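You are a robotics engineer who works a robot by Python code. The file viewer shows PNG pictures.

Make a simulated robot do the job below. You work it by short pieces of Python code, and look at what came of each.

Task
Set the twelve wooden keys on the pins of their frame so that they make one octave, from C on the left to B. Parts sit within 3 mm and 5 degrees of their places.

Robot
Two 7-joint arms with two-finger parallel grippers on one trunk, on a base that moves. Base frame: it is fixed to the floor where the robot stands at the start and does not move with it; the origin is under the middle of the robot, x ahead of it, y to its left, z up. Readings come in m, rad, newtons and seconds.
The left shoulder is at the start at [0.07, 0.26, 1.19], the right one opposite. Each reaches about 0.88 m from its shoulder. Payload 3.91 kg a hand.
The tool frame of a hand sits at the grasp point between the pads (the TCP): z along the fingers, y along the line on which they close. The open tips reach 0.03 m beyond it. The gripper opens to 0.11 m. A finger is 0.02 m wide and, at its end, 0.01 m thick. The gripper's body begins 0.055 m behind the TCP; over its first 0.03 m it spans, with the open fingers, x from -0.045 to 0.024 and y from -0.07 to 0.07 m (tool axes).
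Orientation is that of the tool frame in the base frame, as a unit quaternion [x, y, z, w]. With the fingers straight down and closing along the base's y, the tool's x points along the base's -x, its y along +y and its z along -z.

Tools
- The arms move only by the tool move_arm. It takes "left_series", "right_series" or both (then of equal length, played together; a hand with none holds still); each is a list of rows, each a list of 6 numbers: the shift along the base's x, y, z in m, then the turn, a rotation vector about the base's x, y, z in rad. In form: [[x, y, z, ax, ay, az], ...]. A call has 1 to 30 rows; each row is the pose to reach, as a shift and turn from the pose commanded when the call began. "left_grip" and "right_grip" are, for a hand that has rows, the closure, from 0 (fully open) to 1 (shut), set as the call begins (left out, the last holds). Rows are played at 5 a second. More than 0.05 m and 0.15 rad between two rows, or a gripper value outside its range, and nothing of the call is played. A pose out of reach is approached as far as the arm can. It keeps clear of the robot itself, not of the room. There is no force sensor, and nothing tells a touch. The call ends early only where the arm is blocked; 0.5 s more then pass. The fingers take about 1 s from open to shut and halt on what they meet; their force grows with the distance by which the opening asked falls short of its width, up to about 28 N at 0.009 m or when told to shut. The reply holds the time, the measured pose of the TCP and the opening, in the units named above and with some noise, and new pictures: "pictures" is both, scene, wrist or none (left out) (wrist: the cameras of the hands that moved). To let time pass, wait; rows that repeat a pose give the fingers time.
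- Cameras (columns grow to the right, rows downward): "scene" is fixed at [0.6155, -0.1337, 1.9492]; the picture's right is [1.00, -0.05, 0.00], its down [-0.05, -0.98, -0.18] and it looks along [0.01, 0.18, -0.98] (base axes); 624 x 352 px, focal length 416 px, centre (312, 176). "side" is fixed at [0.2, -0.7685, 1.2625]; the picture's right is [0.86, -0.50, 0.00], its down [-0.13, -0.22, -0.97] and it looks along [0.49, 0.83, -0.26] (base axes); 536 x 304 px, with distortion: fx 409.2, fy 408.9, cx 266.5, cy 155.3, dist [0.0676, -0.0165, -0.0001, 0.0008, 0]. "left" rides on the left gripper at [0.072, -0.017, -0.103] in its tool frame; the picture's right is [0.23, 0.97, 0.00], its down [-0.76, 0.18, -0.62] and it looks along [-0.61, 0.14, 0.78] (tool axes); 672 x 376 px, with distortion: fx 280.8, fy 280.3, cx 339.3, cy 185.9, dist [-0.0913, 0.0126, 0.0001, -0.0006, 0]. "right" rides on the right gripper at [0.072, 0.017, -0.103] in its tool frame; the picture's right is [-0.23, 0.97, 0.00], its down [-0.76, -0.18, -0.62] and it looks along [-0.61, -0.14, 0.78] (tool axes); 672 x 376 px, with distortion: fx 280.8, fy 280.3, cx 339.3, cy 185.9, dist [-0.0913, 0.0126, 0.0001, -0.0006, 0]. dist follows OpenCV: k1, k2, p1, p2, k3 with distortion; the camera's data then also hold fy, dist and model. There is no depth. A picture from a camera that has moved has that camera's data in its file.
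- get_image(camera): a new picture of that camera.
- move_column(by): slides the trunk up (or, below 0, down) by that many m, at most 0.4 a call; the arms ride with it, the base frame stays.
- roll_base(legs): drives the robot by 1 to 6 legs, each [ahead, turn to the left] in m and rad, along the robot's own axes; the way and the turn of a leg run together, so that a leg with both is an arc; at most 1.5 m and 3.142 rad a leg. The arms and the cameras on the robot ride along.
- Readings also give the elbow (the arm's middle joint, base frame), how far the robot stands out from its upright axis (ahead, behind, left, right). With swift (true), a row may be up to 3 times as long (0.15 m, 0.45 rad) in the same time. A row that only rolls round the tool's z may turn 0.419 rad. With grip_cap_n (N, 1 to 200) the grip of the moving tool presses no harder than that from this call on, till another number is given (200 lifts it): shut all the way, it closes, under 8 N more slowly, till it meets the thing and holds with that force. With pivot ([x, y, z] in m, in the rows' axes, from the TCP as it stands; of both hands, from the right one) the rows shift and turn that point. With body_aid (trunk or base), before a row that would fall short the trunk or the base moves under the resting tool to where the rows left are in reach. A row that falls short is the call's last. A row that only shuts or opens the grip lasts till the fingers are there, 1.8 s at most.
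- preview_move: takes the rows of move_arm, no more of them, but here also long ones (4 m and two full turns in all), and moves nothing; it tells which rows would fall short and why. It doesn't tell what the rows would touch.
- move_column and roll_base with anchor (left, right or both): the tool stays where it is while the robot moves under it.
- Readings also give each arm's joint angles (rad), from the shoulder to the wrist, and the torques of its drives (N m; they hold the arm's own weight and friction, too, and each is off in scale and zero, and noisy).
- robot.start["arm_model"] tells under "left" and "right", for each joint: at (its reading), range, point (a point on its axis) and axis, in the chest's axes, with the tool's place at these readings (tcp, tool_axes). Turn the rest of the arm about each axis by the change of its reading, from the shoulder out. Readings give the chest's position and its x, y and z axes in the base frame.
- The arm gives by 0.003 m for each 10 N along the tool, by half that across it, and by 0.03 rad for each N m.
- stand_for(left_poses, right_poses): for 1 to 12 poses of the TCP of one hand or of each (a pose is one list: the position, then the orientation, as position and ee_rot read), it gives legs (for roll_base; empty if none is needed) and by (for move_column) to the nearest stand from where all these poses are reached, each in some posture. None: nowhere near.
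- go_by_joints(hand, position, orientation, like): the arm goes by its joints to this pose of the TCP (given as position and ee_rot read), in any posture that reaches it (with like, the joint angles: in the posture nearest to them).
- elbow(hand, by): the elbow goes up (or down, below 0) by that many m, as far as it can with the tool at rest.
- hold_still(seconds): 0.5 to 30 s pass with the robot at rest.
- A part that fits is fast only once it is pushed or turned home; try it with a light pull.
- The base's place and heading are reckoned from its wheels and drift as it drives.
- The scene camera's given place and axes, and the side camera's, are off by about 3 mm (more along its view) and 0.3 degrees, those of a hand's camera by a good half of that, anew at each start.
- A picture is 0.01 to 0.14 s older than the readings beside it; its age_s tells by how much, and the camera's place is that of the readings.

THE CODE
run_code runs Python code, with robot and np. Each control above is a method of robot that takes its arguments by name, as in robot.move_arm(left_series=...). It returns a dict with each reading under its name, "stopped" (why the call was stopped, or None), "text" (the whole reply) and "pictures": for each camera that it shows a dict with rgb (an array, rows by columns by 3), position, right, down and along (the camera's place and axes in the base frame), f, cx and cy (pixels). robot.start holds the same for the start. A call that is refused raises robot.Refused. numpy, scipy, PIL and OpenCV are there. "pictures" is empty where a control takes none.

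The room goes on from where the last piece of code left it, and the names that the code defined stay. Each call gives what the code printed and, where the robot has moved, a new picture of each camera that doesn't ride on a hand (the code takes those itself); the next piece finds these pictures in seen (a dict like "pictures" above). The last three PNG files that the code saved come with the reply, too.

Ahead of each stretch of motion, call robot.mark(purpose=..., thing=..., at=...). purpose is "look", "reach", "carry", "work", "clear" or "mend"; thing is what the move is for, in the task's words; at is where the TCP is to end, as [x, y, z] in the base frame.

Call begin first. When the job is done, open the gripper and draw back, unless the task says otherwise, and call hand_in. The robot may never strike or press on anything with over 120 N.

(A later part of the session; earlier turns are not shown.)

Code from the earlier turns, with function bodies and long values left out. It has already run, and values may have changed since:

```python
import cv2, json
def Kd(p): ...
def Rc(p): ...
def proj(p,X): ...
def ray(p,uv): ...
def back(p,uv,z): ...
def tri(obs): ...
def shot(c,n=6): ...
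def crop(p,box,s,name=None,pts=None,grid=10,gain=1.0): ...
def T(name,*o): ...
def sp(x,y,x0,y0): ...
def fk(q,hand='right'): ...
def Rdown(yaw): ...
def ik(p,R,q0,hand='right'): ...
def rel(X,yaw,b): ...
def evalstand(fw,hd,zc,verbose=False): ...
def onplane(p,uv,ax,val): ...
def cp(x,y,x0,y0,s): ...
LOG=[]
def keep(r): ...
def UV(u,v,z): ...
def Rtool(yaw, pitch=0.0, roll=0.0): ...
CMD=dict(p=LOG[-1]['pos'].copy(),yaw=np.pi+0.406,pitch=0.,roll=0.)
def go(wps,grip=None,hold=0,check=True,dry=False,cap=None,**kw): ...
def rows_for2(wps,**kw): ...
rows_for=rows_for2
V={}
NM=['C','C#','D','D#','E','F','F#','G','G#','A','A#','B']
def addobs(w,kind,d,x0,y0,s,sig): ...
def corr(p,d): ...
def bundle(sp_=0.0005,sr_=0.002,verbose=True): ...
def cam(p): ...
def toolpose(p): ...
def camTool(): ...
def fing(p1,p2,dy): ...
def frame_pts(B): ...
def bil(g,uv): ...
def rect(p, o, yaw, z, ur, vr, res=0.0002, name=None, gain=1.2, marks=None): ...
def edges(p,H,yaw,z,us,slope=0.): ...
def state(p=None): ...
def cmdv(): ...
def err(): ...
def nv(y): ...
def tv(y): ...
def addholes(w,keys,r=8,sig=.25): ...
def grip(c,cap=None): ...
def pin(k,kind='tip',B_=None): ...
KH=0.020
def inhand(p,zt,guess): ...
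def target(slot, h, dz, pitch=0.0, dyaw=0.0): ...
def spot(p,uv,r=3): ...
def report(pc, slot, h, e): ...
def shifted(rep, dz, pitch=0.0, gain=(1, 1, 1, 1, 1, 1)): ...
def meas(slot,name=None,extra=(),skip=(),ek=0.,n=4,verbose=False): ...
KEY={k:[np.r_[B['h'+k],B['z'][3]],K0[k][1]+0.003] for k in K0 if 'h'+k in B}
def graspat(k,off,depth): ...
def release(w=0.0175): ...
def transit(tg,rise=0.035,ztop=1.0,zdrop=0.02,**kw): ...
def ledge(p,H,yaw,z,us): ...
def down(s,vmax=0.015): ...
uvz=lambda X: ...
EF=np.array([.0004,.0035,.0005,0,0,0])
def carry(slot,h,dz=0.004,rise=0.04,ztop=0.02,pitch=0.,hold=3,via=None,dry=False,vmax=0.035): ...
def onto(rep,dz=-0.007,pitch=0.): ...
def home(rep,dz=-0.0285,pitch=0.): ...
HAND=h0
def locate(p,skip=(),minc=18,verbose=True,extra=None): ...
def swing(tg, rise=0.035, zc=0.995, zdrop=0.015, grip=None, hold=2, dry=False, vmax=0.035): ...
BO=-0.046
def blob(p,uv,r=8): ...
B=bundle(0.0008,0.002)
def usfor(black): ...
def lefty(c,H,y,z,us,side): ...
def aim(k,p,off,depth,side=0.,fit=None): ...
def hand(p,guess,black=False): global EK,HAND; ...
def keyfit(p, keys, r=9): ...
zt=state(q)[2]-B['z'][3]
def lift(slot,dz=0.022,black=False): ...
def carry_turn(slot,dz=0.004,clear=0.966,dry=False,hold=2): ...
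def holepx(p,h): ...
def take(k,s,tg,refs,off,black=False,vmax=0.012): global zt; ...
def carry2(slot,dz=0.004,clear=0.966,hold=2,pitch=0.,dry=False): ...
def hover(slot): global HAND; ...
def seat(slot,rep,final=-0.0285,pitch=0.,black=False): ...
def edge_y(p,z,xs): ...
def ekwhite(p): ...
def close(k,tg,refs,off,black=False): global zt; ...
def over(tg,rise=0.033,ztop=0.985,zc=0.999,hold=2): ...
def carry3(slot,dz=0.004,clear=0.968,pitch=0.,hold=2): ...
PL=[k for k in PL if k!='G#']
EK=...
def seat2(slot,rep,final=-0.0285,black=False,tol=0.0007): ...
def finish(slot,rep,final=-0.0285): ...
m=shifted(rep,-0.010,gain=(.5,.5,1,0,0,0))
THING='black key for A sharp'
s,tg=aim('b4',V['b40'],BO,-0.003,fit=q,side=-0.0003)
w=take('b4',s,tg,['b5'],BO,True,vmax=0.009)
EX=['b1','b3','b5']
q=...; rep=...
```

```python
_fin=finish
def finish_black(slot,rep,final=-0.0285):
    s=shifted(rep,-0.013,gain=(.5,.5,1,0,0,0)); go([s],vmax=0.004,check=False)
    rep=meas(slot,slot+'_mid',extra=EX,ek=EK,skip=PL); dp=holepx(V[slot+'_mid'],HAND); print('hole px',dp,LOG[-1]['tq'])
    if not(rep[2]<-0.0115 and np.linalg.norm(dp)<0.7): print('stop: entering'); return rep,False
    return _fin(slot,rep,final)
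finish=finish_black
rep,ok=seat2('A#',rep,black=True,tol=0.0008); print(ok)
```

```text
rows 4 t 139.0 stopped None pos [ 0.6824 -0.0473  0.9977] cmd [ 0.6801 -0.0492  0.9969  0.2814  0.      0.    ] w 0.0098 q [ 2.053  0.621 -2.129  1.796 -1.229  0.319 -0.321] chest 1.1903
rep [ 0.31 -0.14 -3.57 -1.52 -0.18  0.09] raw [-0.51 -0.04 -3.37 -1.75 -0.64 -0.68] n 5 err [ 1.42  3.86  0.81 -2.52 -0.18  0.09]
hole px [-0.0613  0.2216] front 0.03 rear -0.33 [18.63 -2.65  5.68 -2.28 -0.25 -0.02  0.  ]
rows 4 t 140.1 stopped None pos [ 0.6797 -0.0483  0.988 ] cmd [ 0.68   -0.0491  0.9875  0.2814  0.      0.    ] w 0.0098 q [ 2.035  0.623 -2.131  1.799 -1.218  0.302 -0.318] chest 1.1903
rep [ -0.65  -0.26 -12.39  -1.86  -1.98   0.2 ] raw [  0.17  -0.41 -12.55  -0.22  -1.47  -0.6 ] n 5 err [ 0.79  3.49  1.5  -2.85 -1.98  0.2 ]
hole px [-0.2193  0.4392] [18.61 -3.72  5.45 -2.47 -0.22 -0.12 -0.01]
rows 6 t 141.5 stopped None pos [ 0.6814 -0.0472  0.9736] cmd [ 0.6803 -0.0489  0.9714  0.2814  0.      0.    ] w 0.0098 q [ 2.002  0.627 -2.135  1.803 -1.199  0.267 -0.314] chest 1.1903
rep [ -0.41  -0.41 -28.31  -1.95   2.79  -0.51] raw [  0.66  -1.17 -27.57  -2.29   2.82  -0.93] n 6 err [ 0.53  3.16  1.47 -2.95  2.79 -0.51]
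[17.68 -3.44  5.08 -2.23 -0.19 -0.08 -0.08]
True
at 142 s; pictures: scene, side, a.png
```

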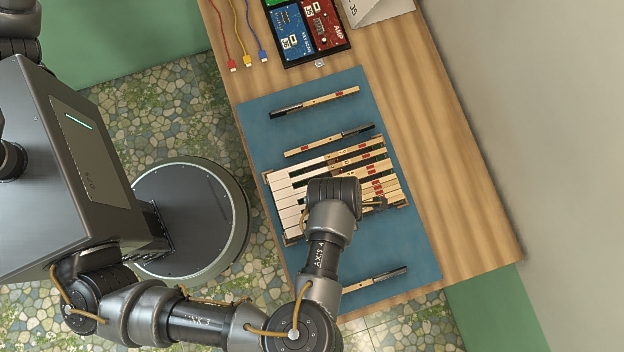

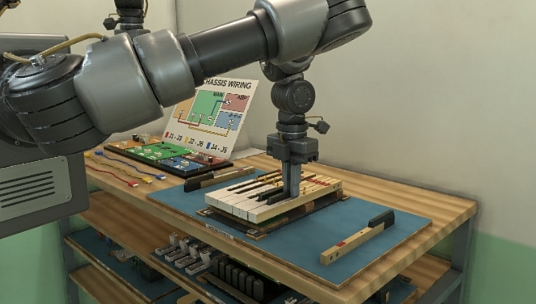

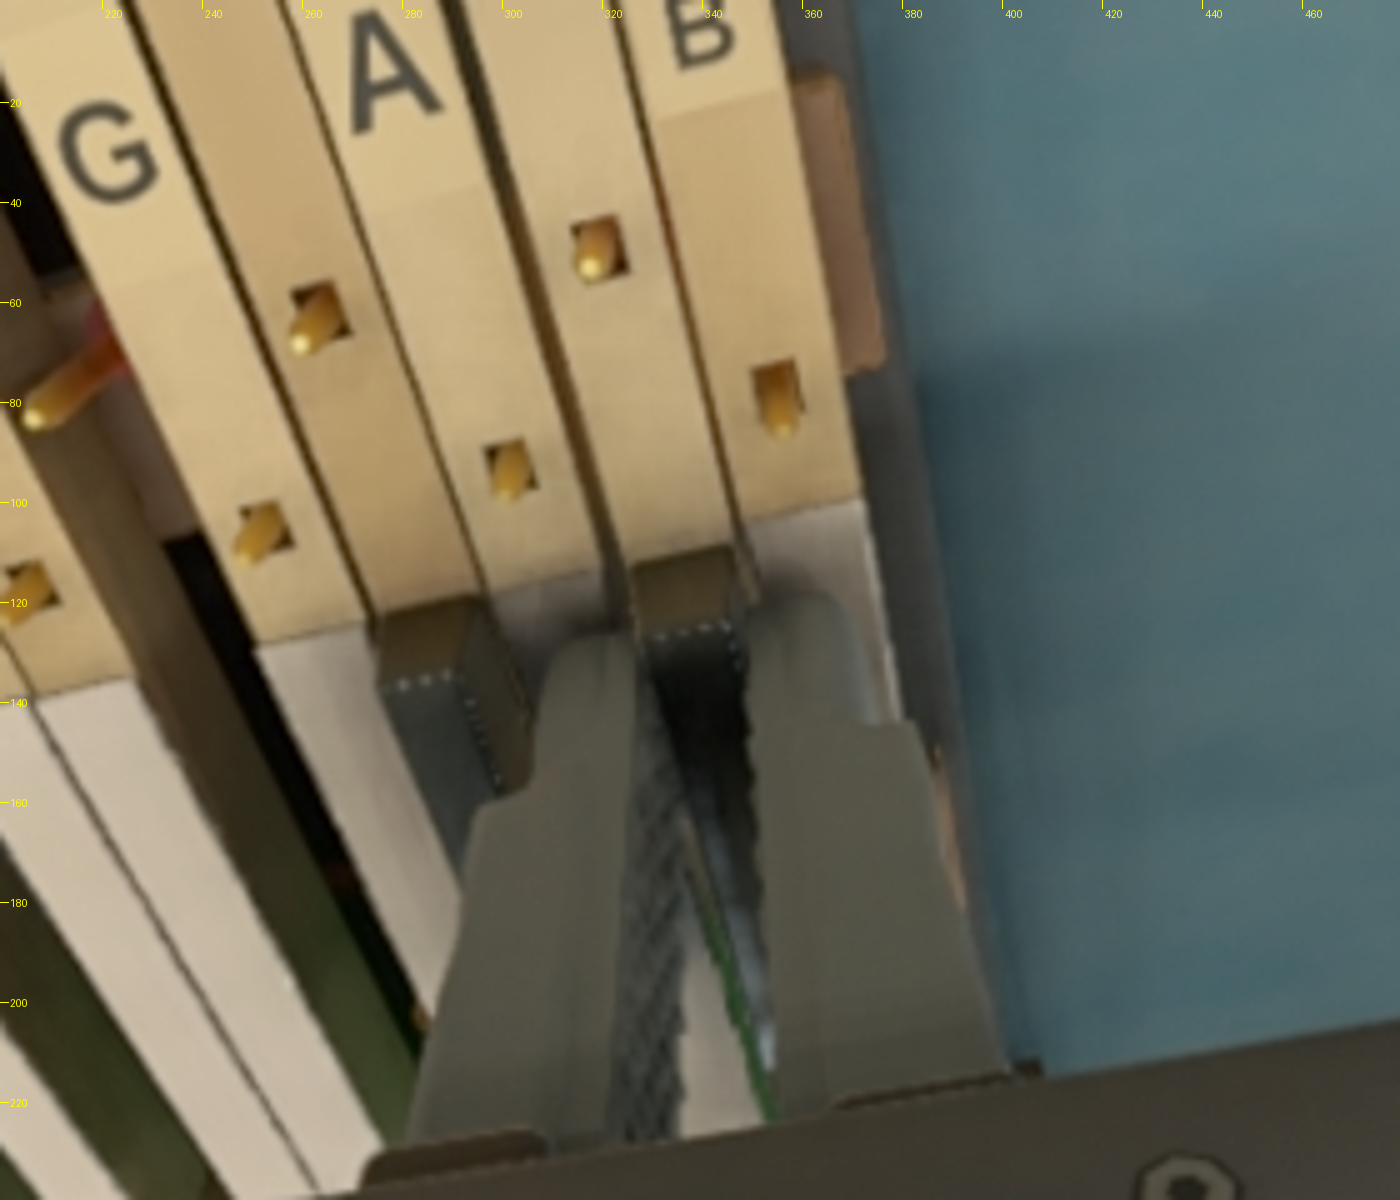

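```python
release(0.0165)
V['A#_rel']=shot('right',4)
THING='black key for F sharp'
robot.mark(purpose='reach',thing=THING,at=graspat('b5',BO,-0.003)[:3].tolist())
r=swing(graspat('b5',BO,-0.024)-EF-[0.0005,0.001,0.001,0,0,0],rise=0.024,zc=0.998,zdrop=0.02)
V['b50']=shot('right',4); q=keyfit(V['b50'],['b5'],r=10)
s,tg=aim('b5',V['b50'],BO,-0.003,fit=q,side=-0.0003)
crop(V['b50'],(0,0,672,376),2,'a.png',grid=50,pts=proj(cam(q),[KEY[k][0] for k in ['b5']]+[pin(k) for k in NM]))
crop(V['A#_rel'],(200,0,480,240),4,'b.png',gain=1.3,grid=20)
```

```text
grip 0.0157 t 142.3 None
rows 27 t 147.9 stopped None pos [ 0.7736 -0.2096  0.9648] cmd [ 0.7744 -0.2105  0.9639 -2.8629  0.      0.    ] w 0.0157 q [ 1.969  0.867 -2.18   1.422 -1.309  0.293  2.215] chest 1.1902
keyfit [ 0.65 -0.23 -0.09  0.24  0.53  0.3 ] [0.03]
b5 hole moved [ 0.01 -0.02  0.  ] dyaw -0.0011 edge 5.92 rms 0.022 16
E [0.42 4.14 1.11] [ 0.  -3.5 -1.8]
at 148 s; pictures: scene, side, a.png, b.png
```

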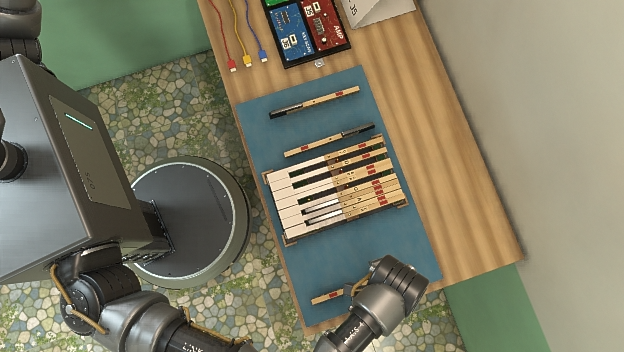

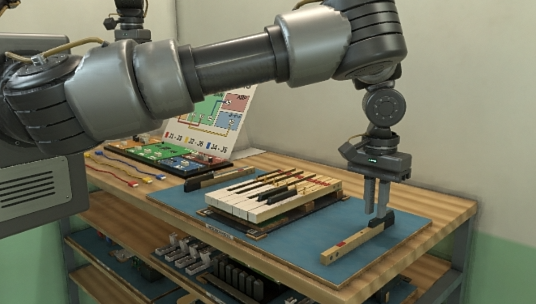

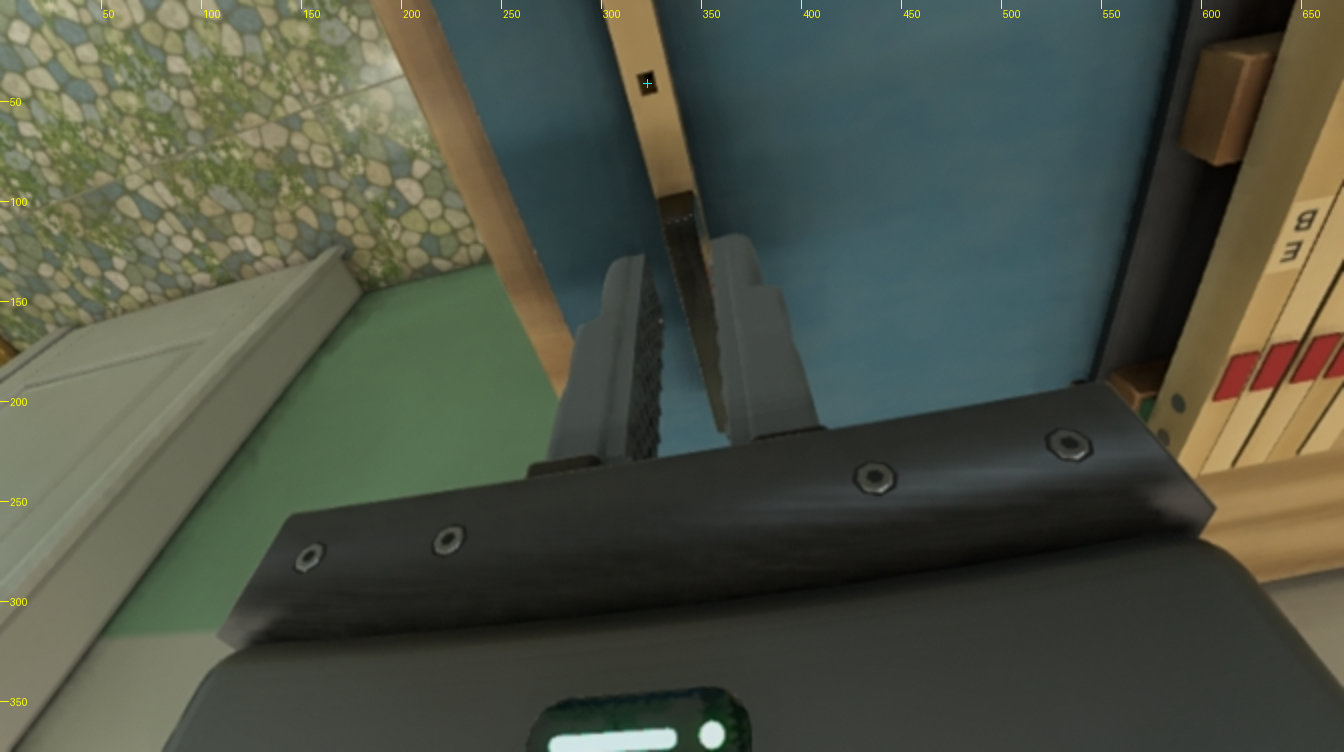

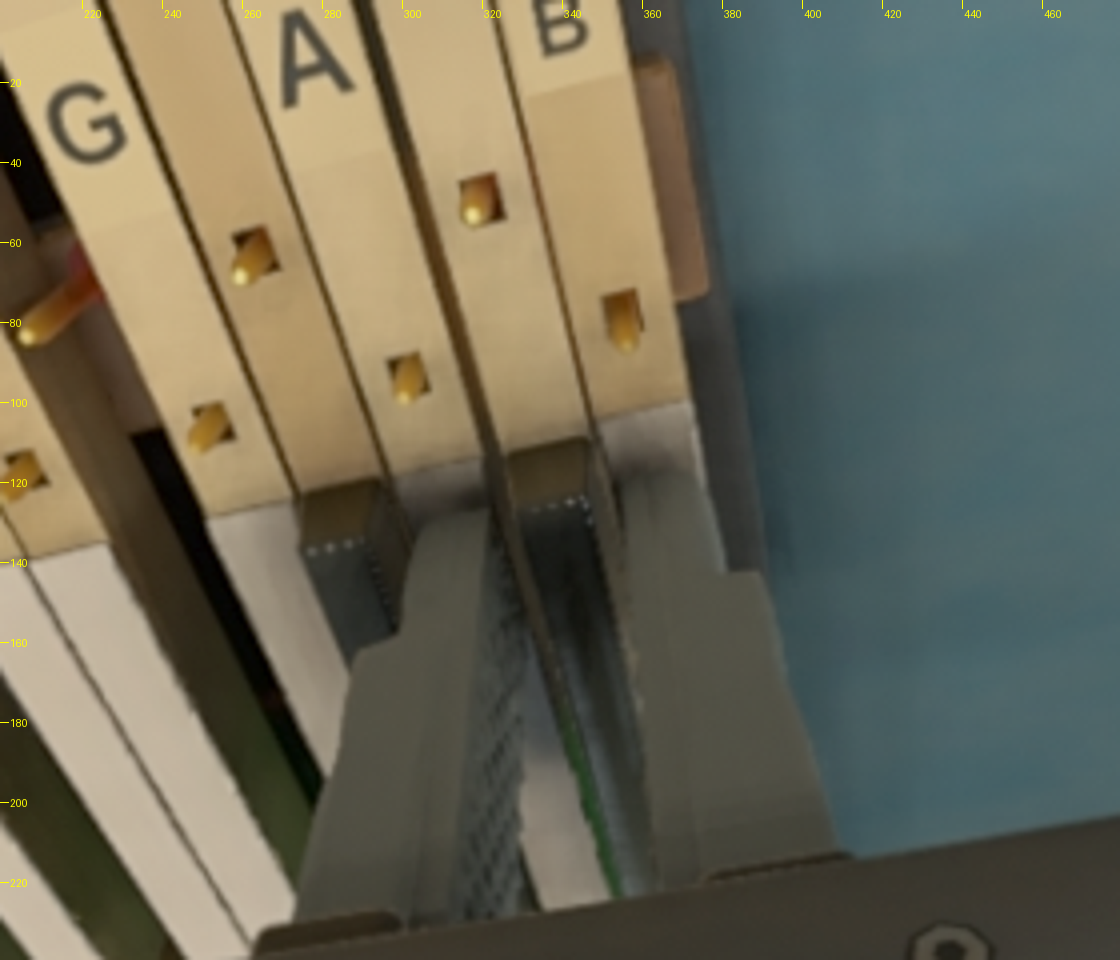

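```python
w=take('b5',s,tg,['b5'],BO,True,vmax=0.009)
print('zt',zt,'by command',CMD['p'][2]+0.0008-B['z'][3])
EX=['b1','b3']
def show(slot):
    q=locate(V[slot+'_h'],skip=PL+[slot],extra=EX,verbose=False)
    crop(V[slot+'_h'],(170,0,490,150),6,'b.png',gain=1.2,grid=20,pts=proj(cam(q),[pin(k) for k in NM]))
if 0.008<w<0.0115:
    r=carry2('F#',clear=0.968); rep,dp=hover('F#'); show('F#')
```

```text
rows 4 t 149.2 stopped None pos [ 0.7749 -0.2074  0.9432] cmd [ 0.7748 -0.21    0.9433 -2.8641  0.      0.    ] w 0.0157 q [ 1.936  0.86  -2.208  1.421 -1.25   0.283  2.229] chest 1.1919
grip 0.0101 t 149.8 None
keyfit [ 1.87 -0.98 -0.34  0.79  0.94  0.54] [0.07]
grasp off [ 1.23  0.47 -0.61  1.94 -2.83 -1.97]
in hand [47.39 -0.4  32.76] uv [318.8966  46.8591] yaw 0.0002 edge -5.91 rms 0.018 16
zt 0.0327648576721748 by command 0.03318761412469684
rows 30 t 156.1 stopped None w 0.0101 q [ 2.105  0.475 -2.203  1.794 -1.108  0.375 -0.183]
hole px [-0.0448  0.0431]
fit [-0.24  0.02  0.46 -0.06 -0.74  0.03] {'C#': 0.1, 'D#': 0.05, 'G#': 0.21, 'A#': 0.16, 'hb1': 0.08, 'hb3': 0.1}
rep [ 0.37 -0.12  4.56 -1.92  3.69 -0.27] raw [ 0.58 -0.52  4.9  -1.43  3.62 -0.83] n 6 err [ 0.59  3.5   0.89 -1.72  3.69 -0.27]
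at 156 s; pictures: scene, side, a.png, b.png
```

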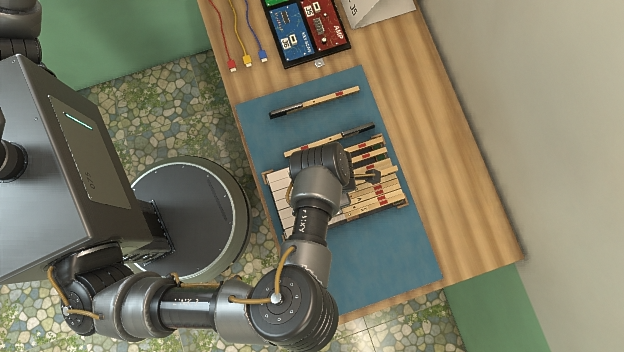

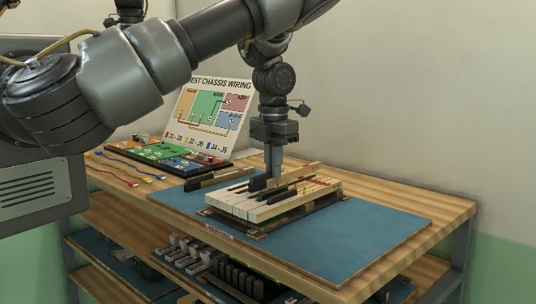

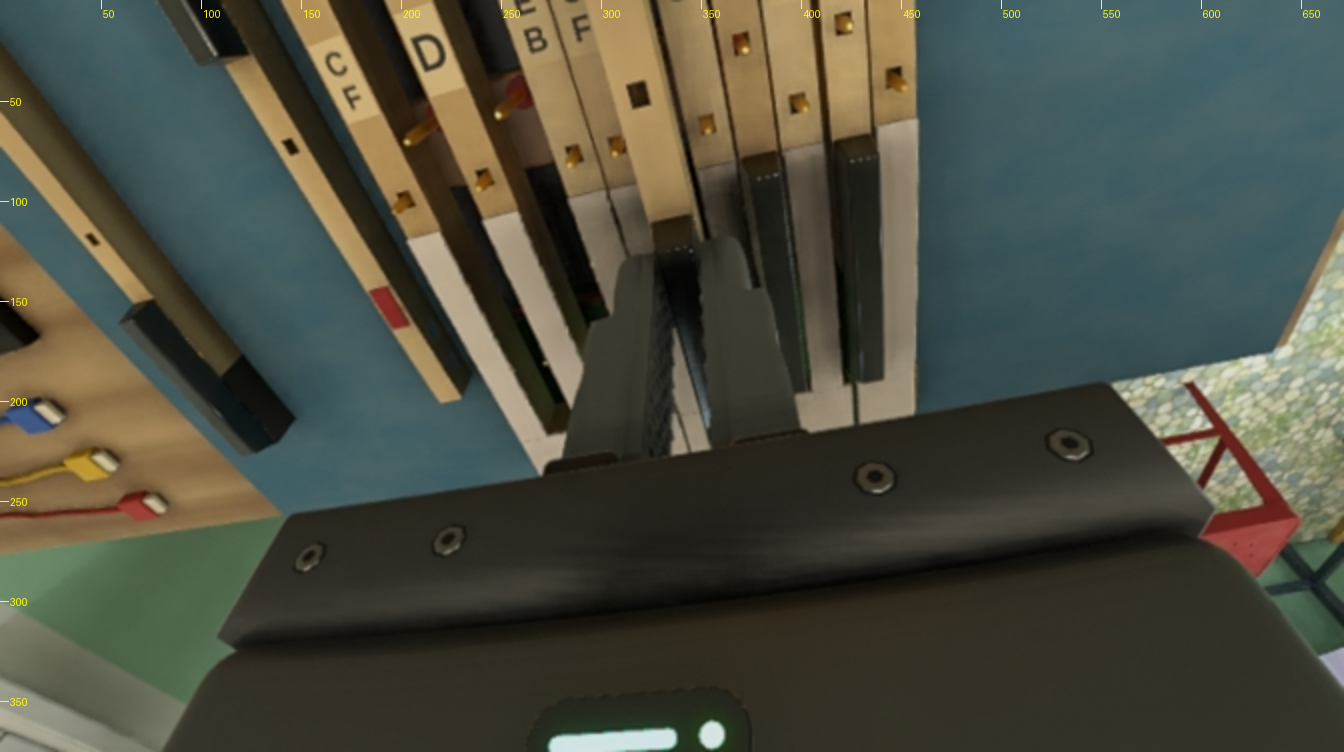

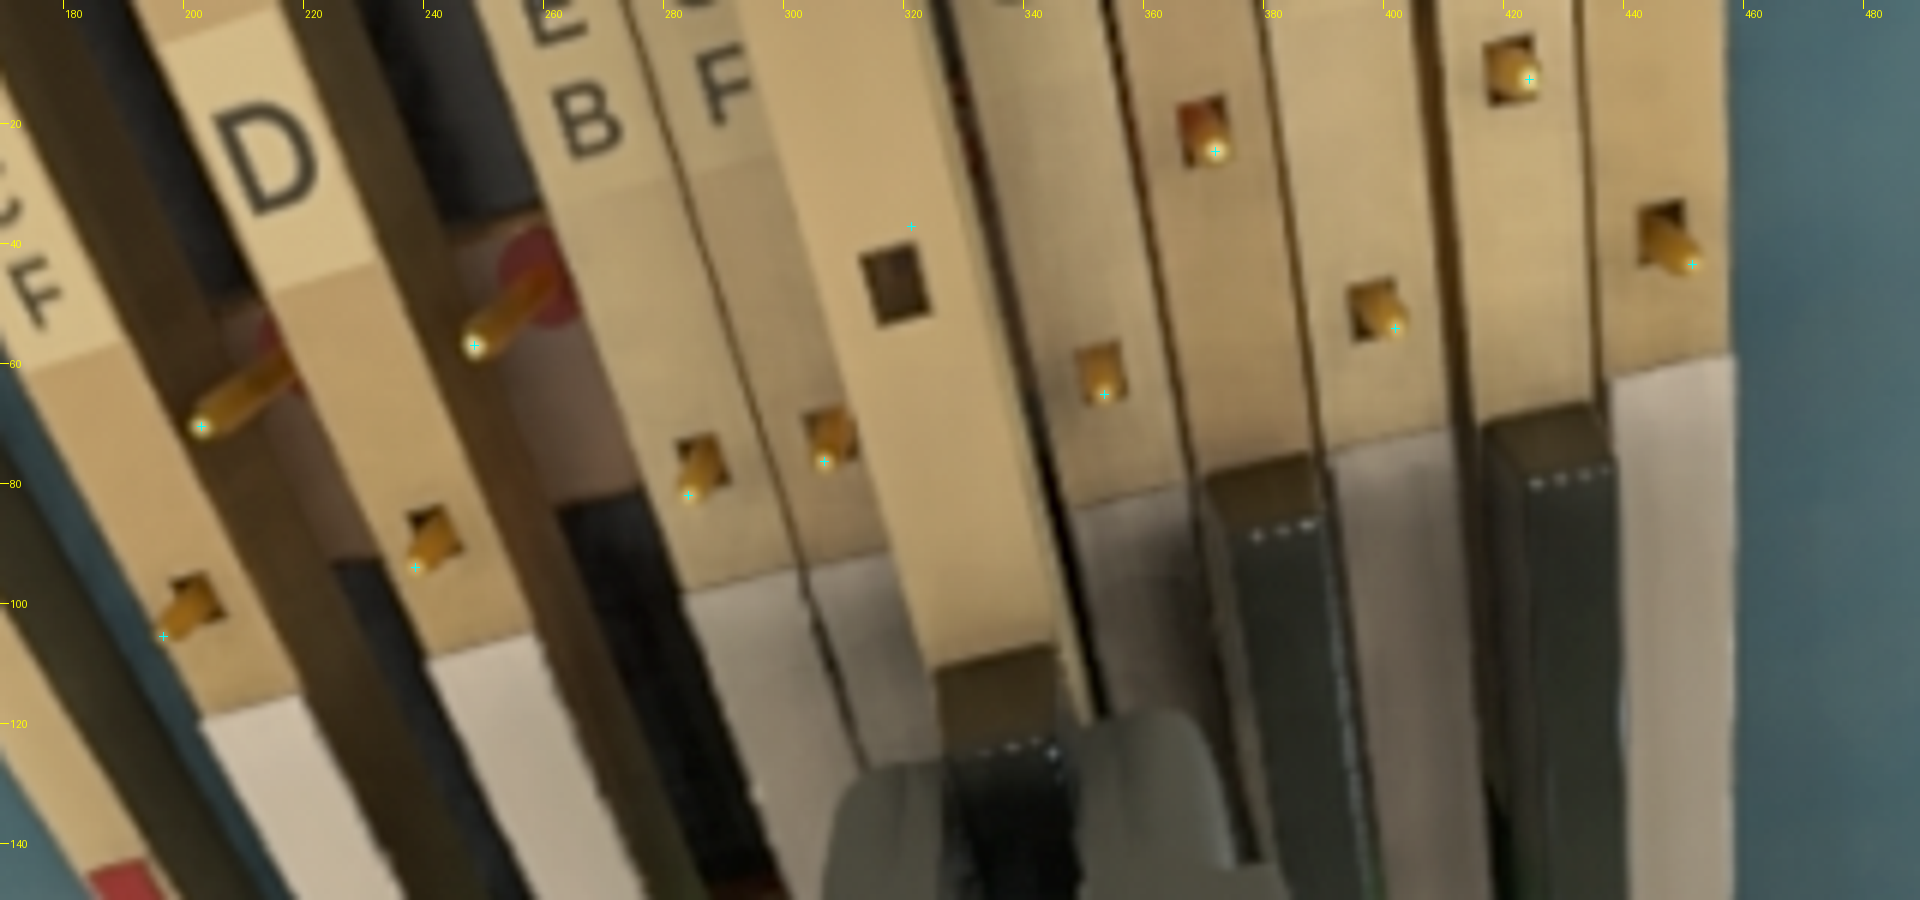

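```python
rep,ok=seat2('F#',rep,final=-0.028,black=True,tol=0.0008); print(ok)
```

```text
rows 5 t 157.1 stopped None pos [0.665  0.0052 0.9958] cmd [0.6645 0.0024 0.9946 0.2807 0.     0.    ] w 0.0101 q [ 2.087  0.475 -2.204  1.796 -1.101  0.358 -0.18 ] chest 1.1888
rep [ 0.1  -0.05 -4.38 -1.94  1.38 -1.32] raw [-0.35  0.74 -5.94 -1.44  1.44 -0.46] n 6 err [ 0.67  3.64  1.62 -3.09  1.38 -1.32]
hole px [-0.1045  0.3142] front 0.18 rear -0.29 [19.44 -1.42  5.45 -2.77 -0.11 -0.08 -0.07]
rows 4 t 158.2 stopped None pos [0.6655 0.0049 0.9867] cmd [0.6645 0.0025 0.986  0.2807 0.     0.    ] w 0.0101 q [ 2.068  0.475 -2.208  1.792 -1.093  0.342 -0.182] chest 1.1888
rep [  0.95  -0.47 -13.18  -2.07   3.62  -0.22] raw [  1.16  -1.5  -13.    -1.58   3.81  -0.78] n 6 err [ 1.56  3.38  1.33 -3.22  3.62 -0.21]
hole px [-0.132   0.1319] [19.46 -1.85  5.54 -2.67 -0.09 -0.09 -0.08]
rows 6 t 159.6 stopped None pos [0.6635 0.0046 0.9716] cmd [0.6639 0.0025 0.9712 0.2807 0.     0.    ] w 0.0101 q [ 2.039  0.476 -2.211  1.798 -1.08   0.309 -0.175] chest 1.1888
rep [ -0.53  -0.19 -28.21  -2.18   3.56  -0.88] raw [  0.05  -0.78 -27.81  -2.72   3.85  -1.07] n 5 err [ 0.57  3.18  1.13 -3.33  3.56 -0.87]
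[19.48 -1.5   5.64 -2.27 -0.14 -0.1   0.01]
True
at 160 s; pictures: scene, side, a.png
```

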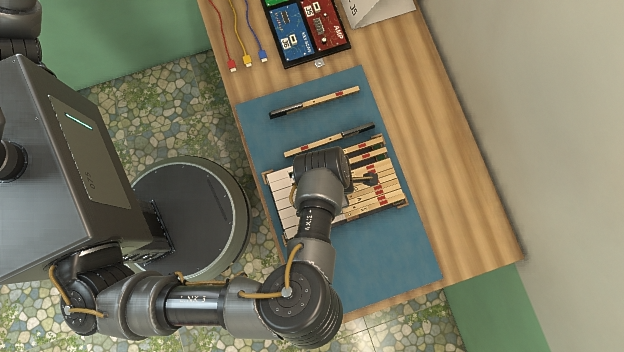

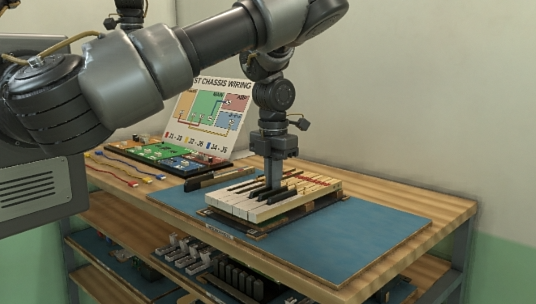

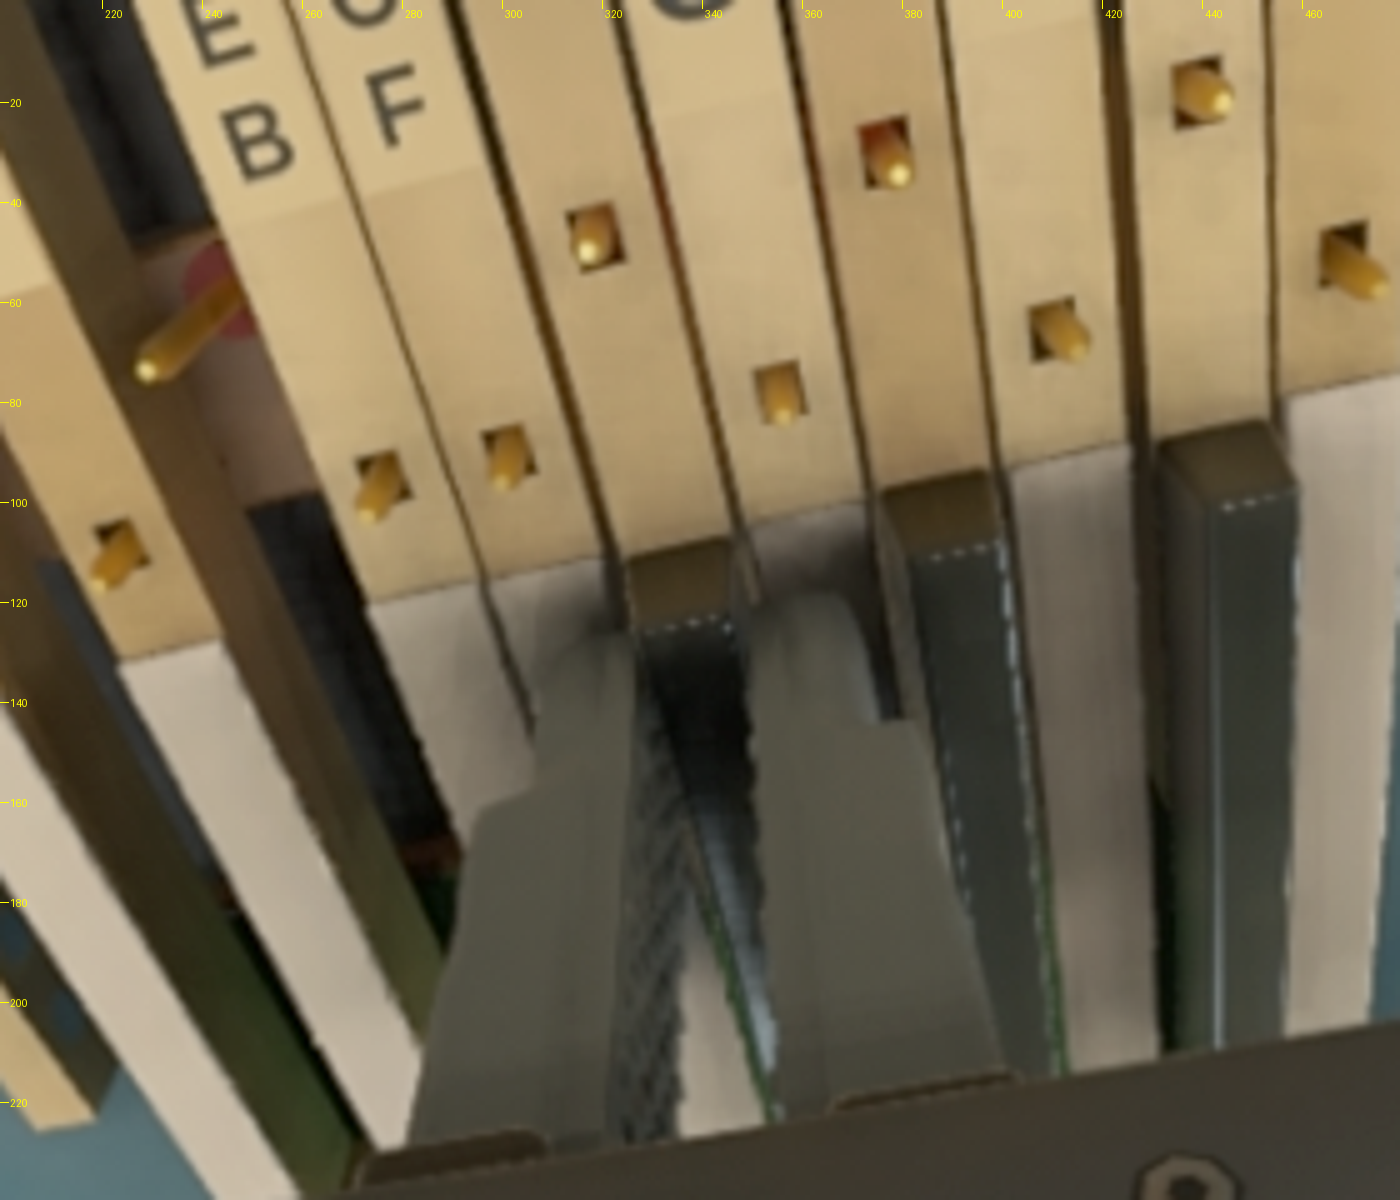

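```python
release(0.0165)
THING='black key for C sharp'
robot.mark(purpose='reach',thing=THING,at=graspat('b1',BO,-0.003)[:3].tolist())
r=swing(graspat('b1',BO,-0.024)-EF-[0.0002,0.0005,0.0005,0,0,0],rise=0.024,zc=1.0,zdrop=0.03)
V['b10']=shot('right',4); q=keyfit(V['b10'],['b1','b3'],r=10)
s,tg=aim('b1',V['b10'],BO,-0.003,fit=q,side=-0.0003)
crop(V['b10'],(0,0,672,376),2,'a.png',grid=50,pts=proj(cam(q),[KEY[k][0] for k in ['b1','b3']]+[pin(k) for k in NM]))
```

```text
grip 0.0158 t 160.7 None
rows 27 t 166.6 stopped None pos [0.7241 0.1585 0.9659] cmd [ 0.722   0.1562  0.9644 -2.8465  0.      0.    ] w 0.0158 q [ 1.805  0.042 -2.058  0.955 -1.311  0.466  2.595] chest 1.1905
keyfit [ 0.38 -1.52 -0.61  1.3   0.3   0.24] [0.06]
b1 hole moved [ 0.03 -0.01  0.  ] dyaw -0.0074 edge 5.86 rms 0.039 16
E [1.21 3.52 0.24] [ 5.1  6.1 -1. ]
at 167 s; pictures: scene, side, a.png
```

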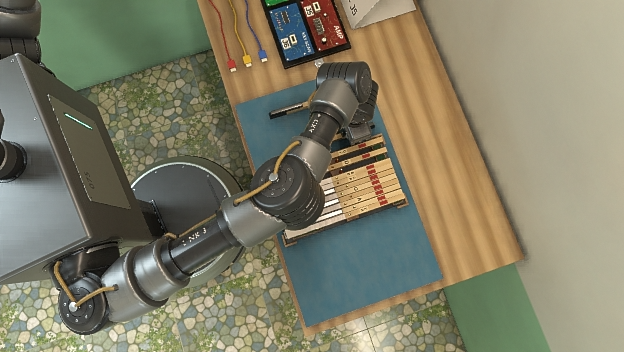

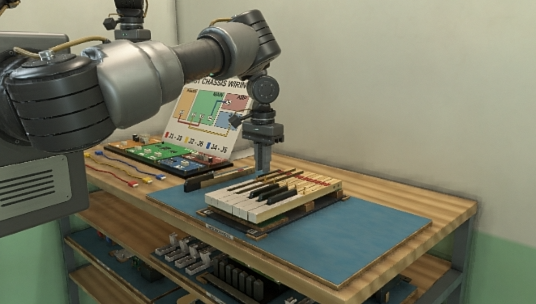

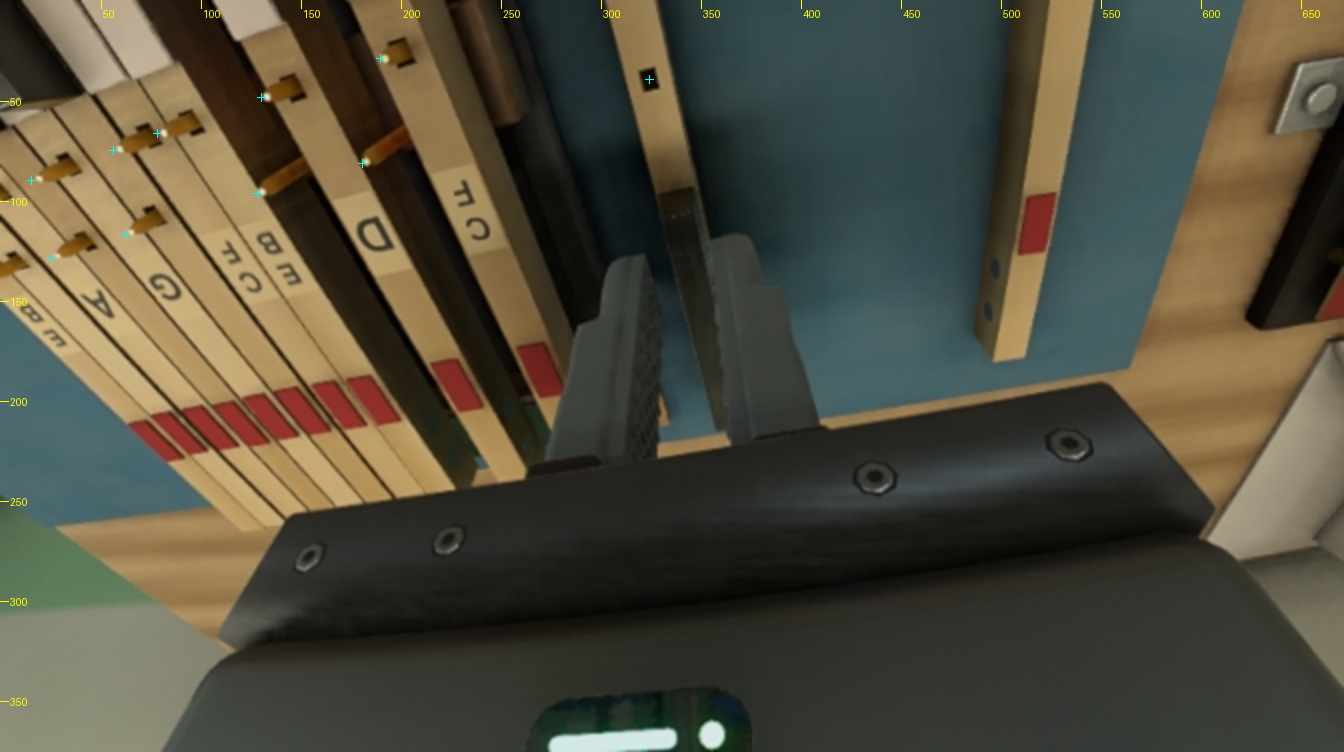

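```python
q=locate(V['b10'],extra=['b1'])
s,tg=aim('b1',V['b10'],BO,-0.0033,fit=q,side=-0.0003)
r=down(s,vmax=0.009); w=grip(1.0)['right_grip_width']
p=shot('right',4); V['b1_g']=p; q=locate(p); st_=state(q); print((st_-tg)*1000)
zt=st_[2]-B['z'][3]-BO*st_[4]; hand(p,-BO,True)
def carry2(slot,dz=0.004,clear=0.966,hold=2,pitch=0.,dry=False,zup=0.935):
    tg=target(slot,HAND,dz,pitch)-EF; zc=clear+zt+KH
    s=cmdv(); up=s.copy(); up[2]=zup+zt+KH
    top=tg.copy(); top[2]=zc
    L=np.linalg.norm((top-s)[:2]); turn=abs(top[3]-s[3])>1
    a=s+(top-s)*(0.10 if turn else min(0.4,0.025/L)); a[2]=zc
    p0=CMD['p'].copy(); CMD['p']=p0+[0,0,0.014]
    rows,Q=rows_for([up,a,top,tg],vmax=0.025 if turn else 0.03); CMD['p']=p0
    rows=[[0,0,0.005,0,0,0],[0,0,0.014,0,0,0]]+[[r_[0],r_[1],r_[2]+0.014]+r_[3:] for r_ in rows]
    rows+= [rows[-1]]*min(hold,30-len(rows))
    pv=robot.preview_move(right_series=rows)
    if dry or 'short' in pv['text']: print(len(rows),pv['text']); return None
    robot.mark(purpose='carry',thing=THING,at=target(slot,HAND,-0.029)[:3].tolist())
    r=robot.move_arm(right_series=rows); q=Q[-1]; CMD.update(p=q[:3].copy(),yaw=q[3],pitch=q[4],roll=q[5]); keep(r); LOG[-1]['cmd']=q.copy()
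    print('rows',len(rows),'t',r['clock'],'stopped',r['stopped'],'w',r['right_grip_width'],'q',LOG[-1]['q'])
    return r
EX=['b3']
if 0.008<w<0.0115:
    r=carry2('C#',clear=0.968,zup=0.952)
    if r: rep,dp=hover('C#'); show('C#')
```

```text
fit [ 0.41 -0.75 -2.35  0.33  0.75  0.23] {'C': 0.08, 'C#': 0.05, 'D': 0.13, 'D#': 0.57, 'E': 0.09, 'F': 0.11, 'F#': 0.13, 'G': 0.05, 'G#': 0.13, 'hb1': 0.09}
b1 hole moved [0.01 0.   0.  ] dyaw 0.0002 edge 5.93 rms 0.039 16
E [0.85 3.59 2.16] [ 5.4  5.1 -1.1]
rows 4 t 167.9 stopped None pos [0.7217 0.1582 0.9431] cmd [ 0.7218  0.1566  0.9426 -2.8537  0.      0.    ] w 0.0158 q [ 1.763  0.04  -2.054  0.948 -1.29   0.433  2.608] chest 1.1905
grip 0.0101 t 168.7 None
fit [ 0.58  0.05 -0.48  0.46  0.51  0.91] {'C': 0.08, 'C#': 0.33, 'D': 0.09, 'D#': 0.2, 'E': 0.16, 'F': 0.02, 'F#': 0.11}
[ 0.0164  0.649  -1.1669  4.173   6.0407  0.2375]
in hand [46.06 -0.45 32.91] uv [319.5848  49.8061] yaw 0.0031 edge -5.94 rms 0.031 17
rows 30 t 174.9 stopped None w 0.0101 q [ 2.11   0.293 -2.231  1.724 -1.014  0.44  -0.058]
hole px [-0.0109  0.0398]
fit [ 0.17  0.89  0.87 -0.8   0.14  0.71] {'D#': 0.04, 'hb3': 0.05}
rep [-0.64 -0.25  4.42 -6.83 -1.99  1.27] raw [ 0.73 -0.33  4.52 -6.37 -1.09  1.62] n 2 err [-0.06  3.21  1.01 -3.71 -1.98  1.26]
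at 175 s; pictures: scene, side, a.png, b.png
```

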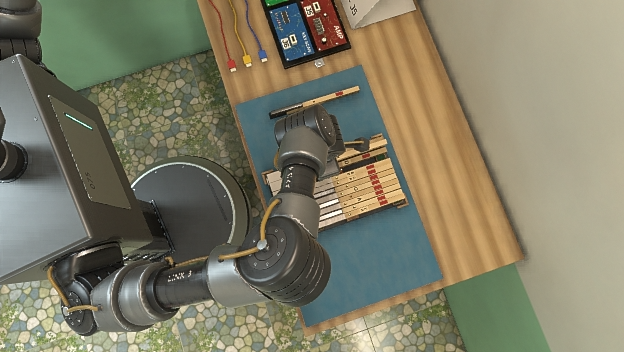

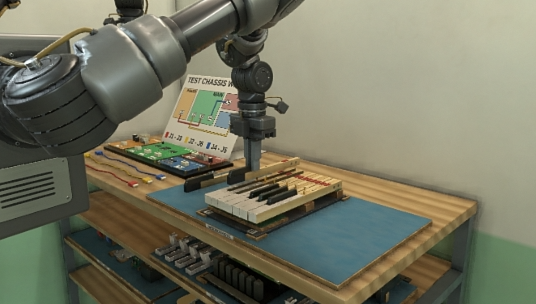

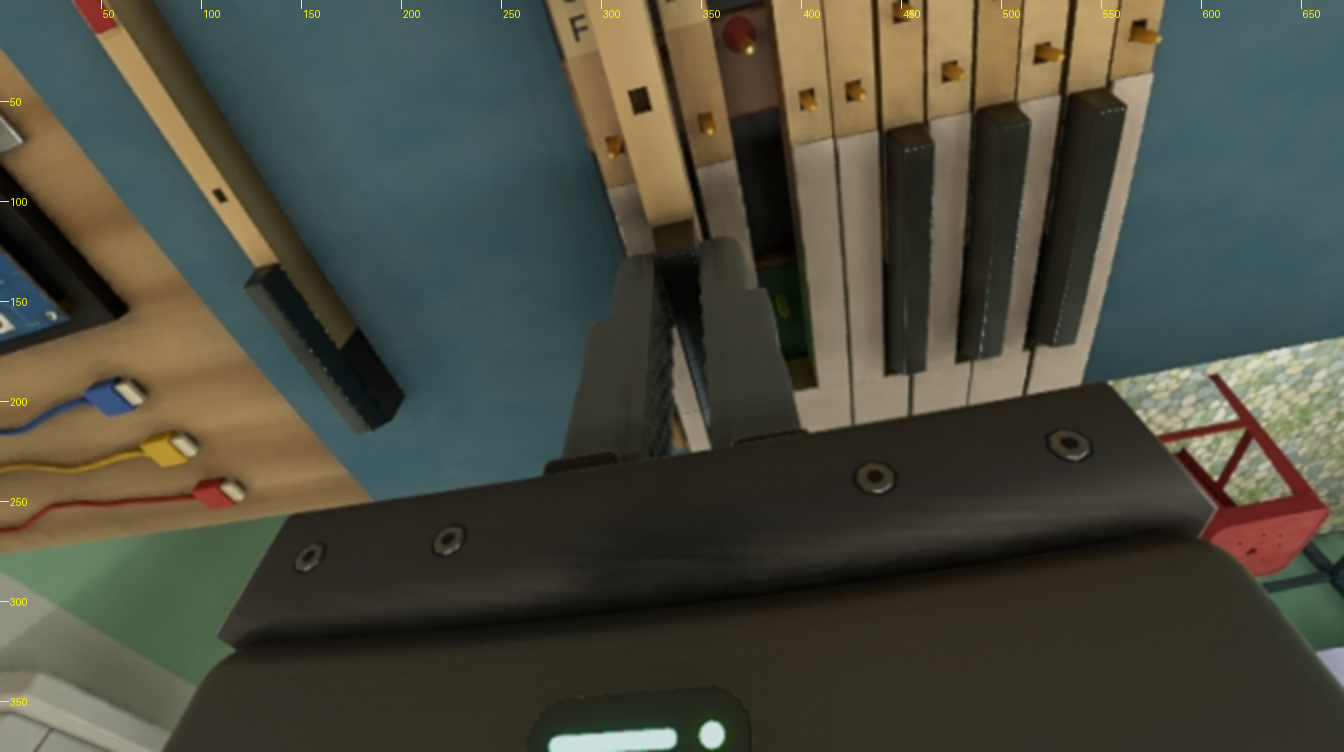

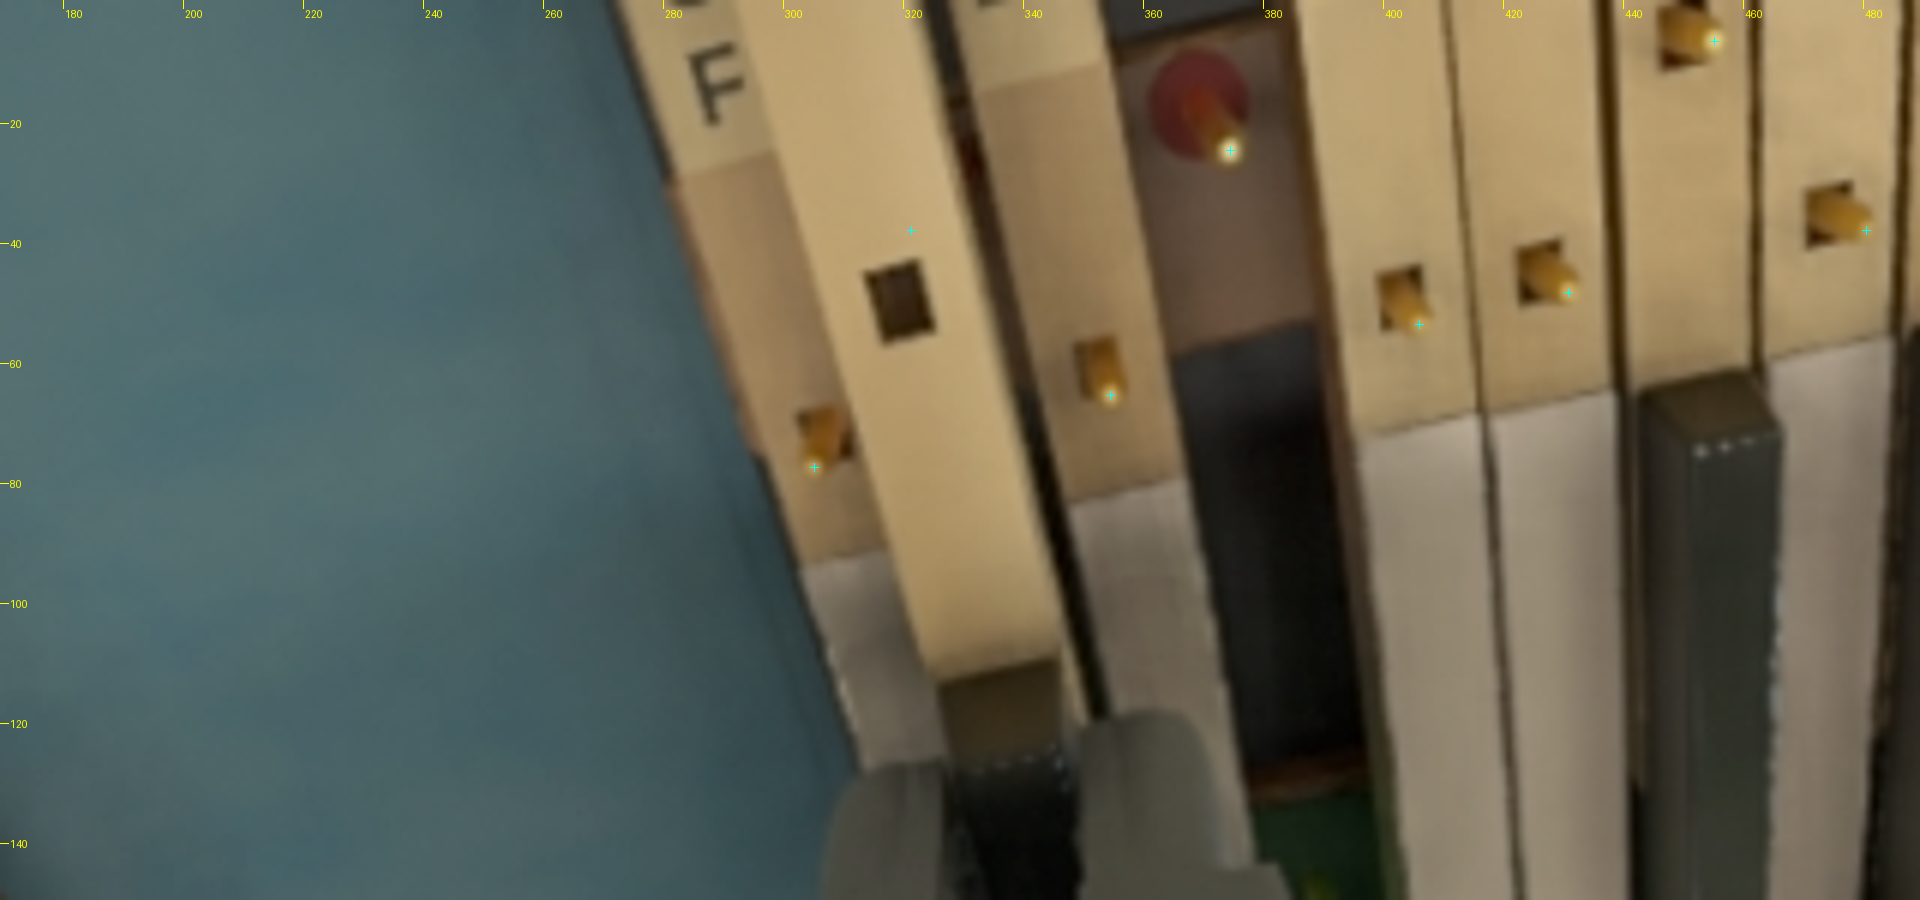

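```python
def spot(p,uv,r=3):
    a=p['rgb'].astype(np.float32); g=0.5*a[...,0]+0.5*a[...,1]
    th=g-cv2.morphologyEx(g,cv2.MORPH_OPEN,cv2.getStructuringElement(cv2.MORPH_ELLIPSE,(7,7)))
    x0,y0=int(round(uv[0])),int(round(uv[1]))
    if not(7<x0<664 and 4<y0<368): return None,0
    ya=max(y0-r,3); sub=g[ya:y0+r+1,x0-r:x0+r+1]+th[ya:y0+r+1,x0-r:x0+r+1]; j,i=np.unravel_index(sub.argmax(),sub.shape); x1,y1=x0-r+i,ya+j
    ys,xs=np.mgrid[y1-3:y1+4,x1-3:x1+4]; w=np.clip(th[ys,xs]-0.5*th[y1,x1],0,None)*((xs-x1)**2+(ys-y1)**2<=7)
    if w.sum()<=0: return None,0
    return np.array([(w*xs).sum(),(w*ys).sum()])/w.sum(),th[y1,x1]
PL=[]
for w_,sl in (('F#_h','F#'),('C#_h','C#')):
    q=locate(V[w_],skip=[sl],extra=['b3'],minc=14)
rep=meas('C#',extra=EX,ek=EK,skip=PL,verbose=True)
```

```text
fit [-0.25  0.02  0.46 -0.44 -1.    0.48] {'C': 0.79, 'C#': 0.15, 'D': 0.36, 'D#': 0.01, 'E': 0.17, 'F': 0.06, 'G': 0.23, 'G#': 0.09, 'A': 0.18, 'A#': 0.32, 'B': 0.34, 'hb3': 0.05}
fit [ 0.11  0.96  0.86 -0.79  0.41  1.15] {'C': 0.25, 'D': 0.04, 'D#': 0.07, 'E': 0.32, 'F': 0.26, 'F#': 0.18, 'G': 1.4, 'A': 0.31, 'B': 0.06, 'hb3': 0.08}
fit [ 0.11  0.96  0.86 -0.79  0.41  1.15] {'C': 0.22, 'D': 0.04, 'D#': 0.07, 'E': 0.31, 'F': 0.25, 'F#': 0.17, 'G': 1.41, 'A': 0.33, 'B': 0.05, 'hb3': 0.08}
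rep [-0.69 -0.26  4.45 -7.01 -2.09  0.79] raw [ 0.73 -0.33  4.52 -6.37 -1.09  1.62] n 10 err [-0.11  3.22  1.05 -3.88 -2.09  0.79]
at 175 s; pictures: none, as the robot has not moved
```

```python
s=shifted(rep,0.0012,pitch=0.004,gain=(.8,.8,1,.5,0,0)); r=go([s],vmax=0.003,hold=1,ease=False,check=False)
rep=meas('C#',extra=EX,ek=EK,skip=PL,verbose=True)
rep,ok=seat2('C#',rep,final=-0.028,black=True,tol=0.0009); print(ok)
```

```text
rows 3 t 175.6 stopped None pos [0.6473 0.0725 1.0018] cmd [0.6472 0.0698 1.0009 0.2828 0.004  0.    ] w 0.0101 q [ 2.107  0.291 -2.234  1.724 -1.011  0.429 -0.065] chest 1.1896
fit [ 0.84 -0.15  0.05 -0.22  0.35  0.51] {'C': 0.14, 'D#': 0.1, 'E': 0.33, 'F': 0.66, 'F#': 0.2, 'A': 0.3, 'B': 0.22, 'hb3': 0.1}
rep [ 0.73 -0.22  1.51  2.11  3.38 -1.72] raw [ 0.88  0.69  1.64  2.29  3.73 -1.18] n 8 err [ 0.73  3.16  1.29  1.73 -0.62 -1.73]
rows 4 t 176.5 stopped None pos [0.6473 0.0707 0.9956] cmd [0.6467 0.0699 0.9944 0.2814 0.004  0.    ] w 0.0101 q [ 2.093  0.291 -2.236  1.724 -1.007  0.417 -0.063] chest 1.1896
rep [ 0.15 -0.03 -5.46  1.73  3.32 -1.66] raw [-0.15 -0.67 -5.86  2.45  3.49 -1.69] n 10 err [ 0.68  3.12  0.83  2.84 -0.68 -1.67]
hole px [-0.1403  0.4276] front -0.23 rear 0.18 [20.31 -0.3   5.07 -3.38 -0.08 -0.07 -0.05]
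rows 3 t 177.3 stopped None pos [0.6477 0.0716 0.9876] cmd [0.6466 0.0699 0.9869 0.2814 0.004  0.    ] w 0.0101 q [ 2.079  0.29  -2.238  1.723 -1.002  0.403 -0.063] chest 1.1896
rep [  0.93   0.13 -12.13   1.55   3.51  -1.54] raw [  1.87  -1.13 -11.7    1.66   4.1   -3.29] n 10 err [ 1.44  3.49  1.69  2.65 -0.49 -1.56]
hole px [-0.2101  0.2188] [20.36 -0.26  5.13 -3.33 -0.09 -0.07  0.02]
rows 6 t 178.6 stopped None pos [0.6474 0.0712 0.9719] cmd [0.6462 0.0697 0.971  0.2814 0.004  0.    ] w 0.0101 q [ 2.014  0.311 -2.18   1.716 -1.054  0.347 -0.08 ] chest 1.1895
rep [  0.32   0.06 -28.93   1.94   5.3   -1.43] raw [ -0.27   0.79 -28.7    1.85   4.5   -2.34] n 10 err [ 1.22  3.4   0.67  3.04  1.29 -1.45]
[20.38 -0.32  5.12 -2.46 -0.09  0.09 -0.06]
True
at 179 s; pictures: scene, side, a.png
```

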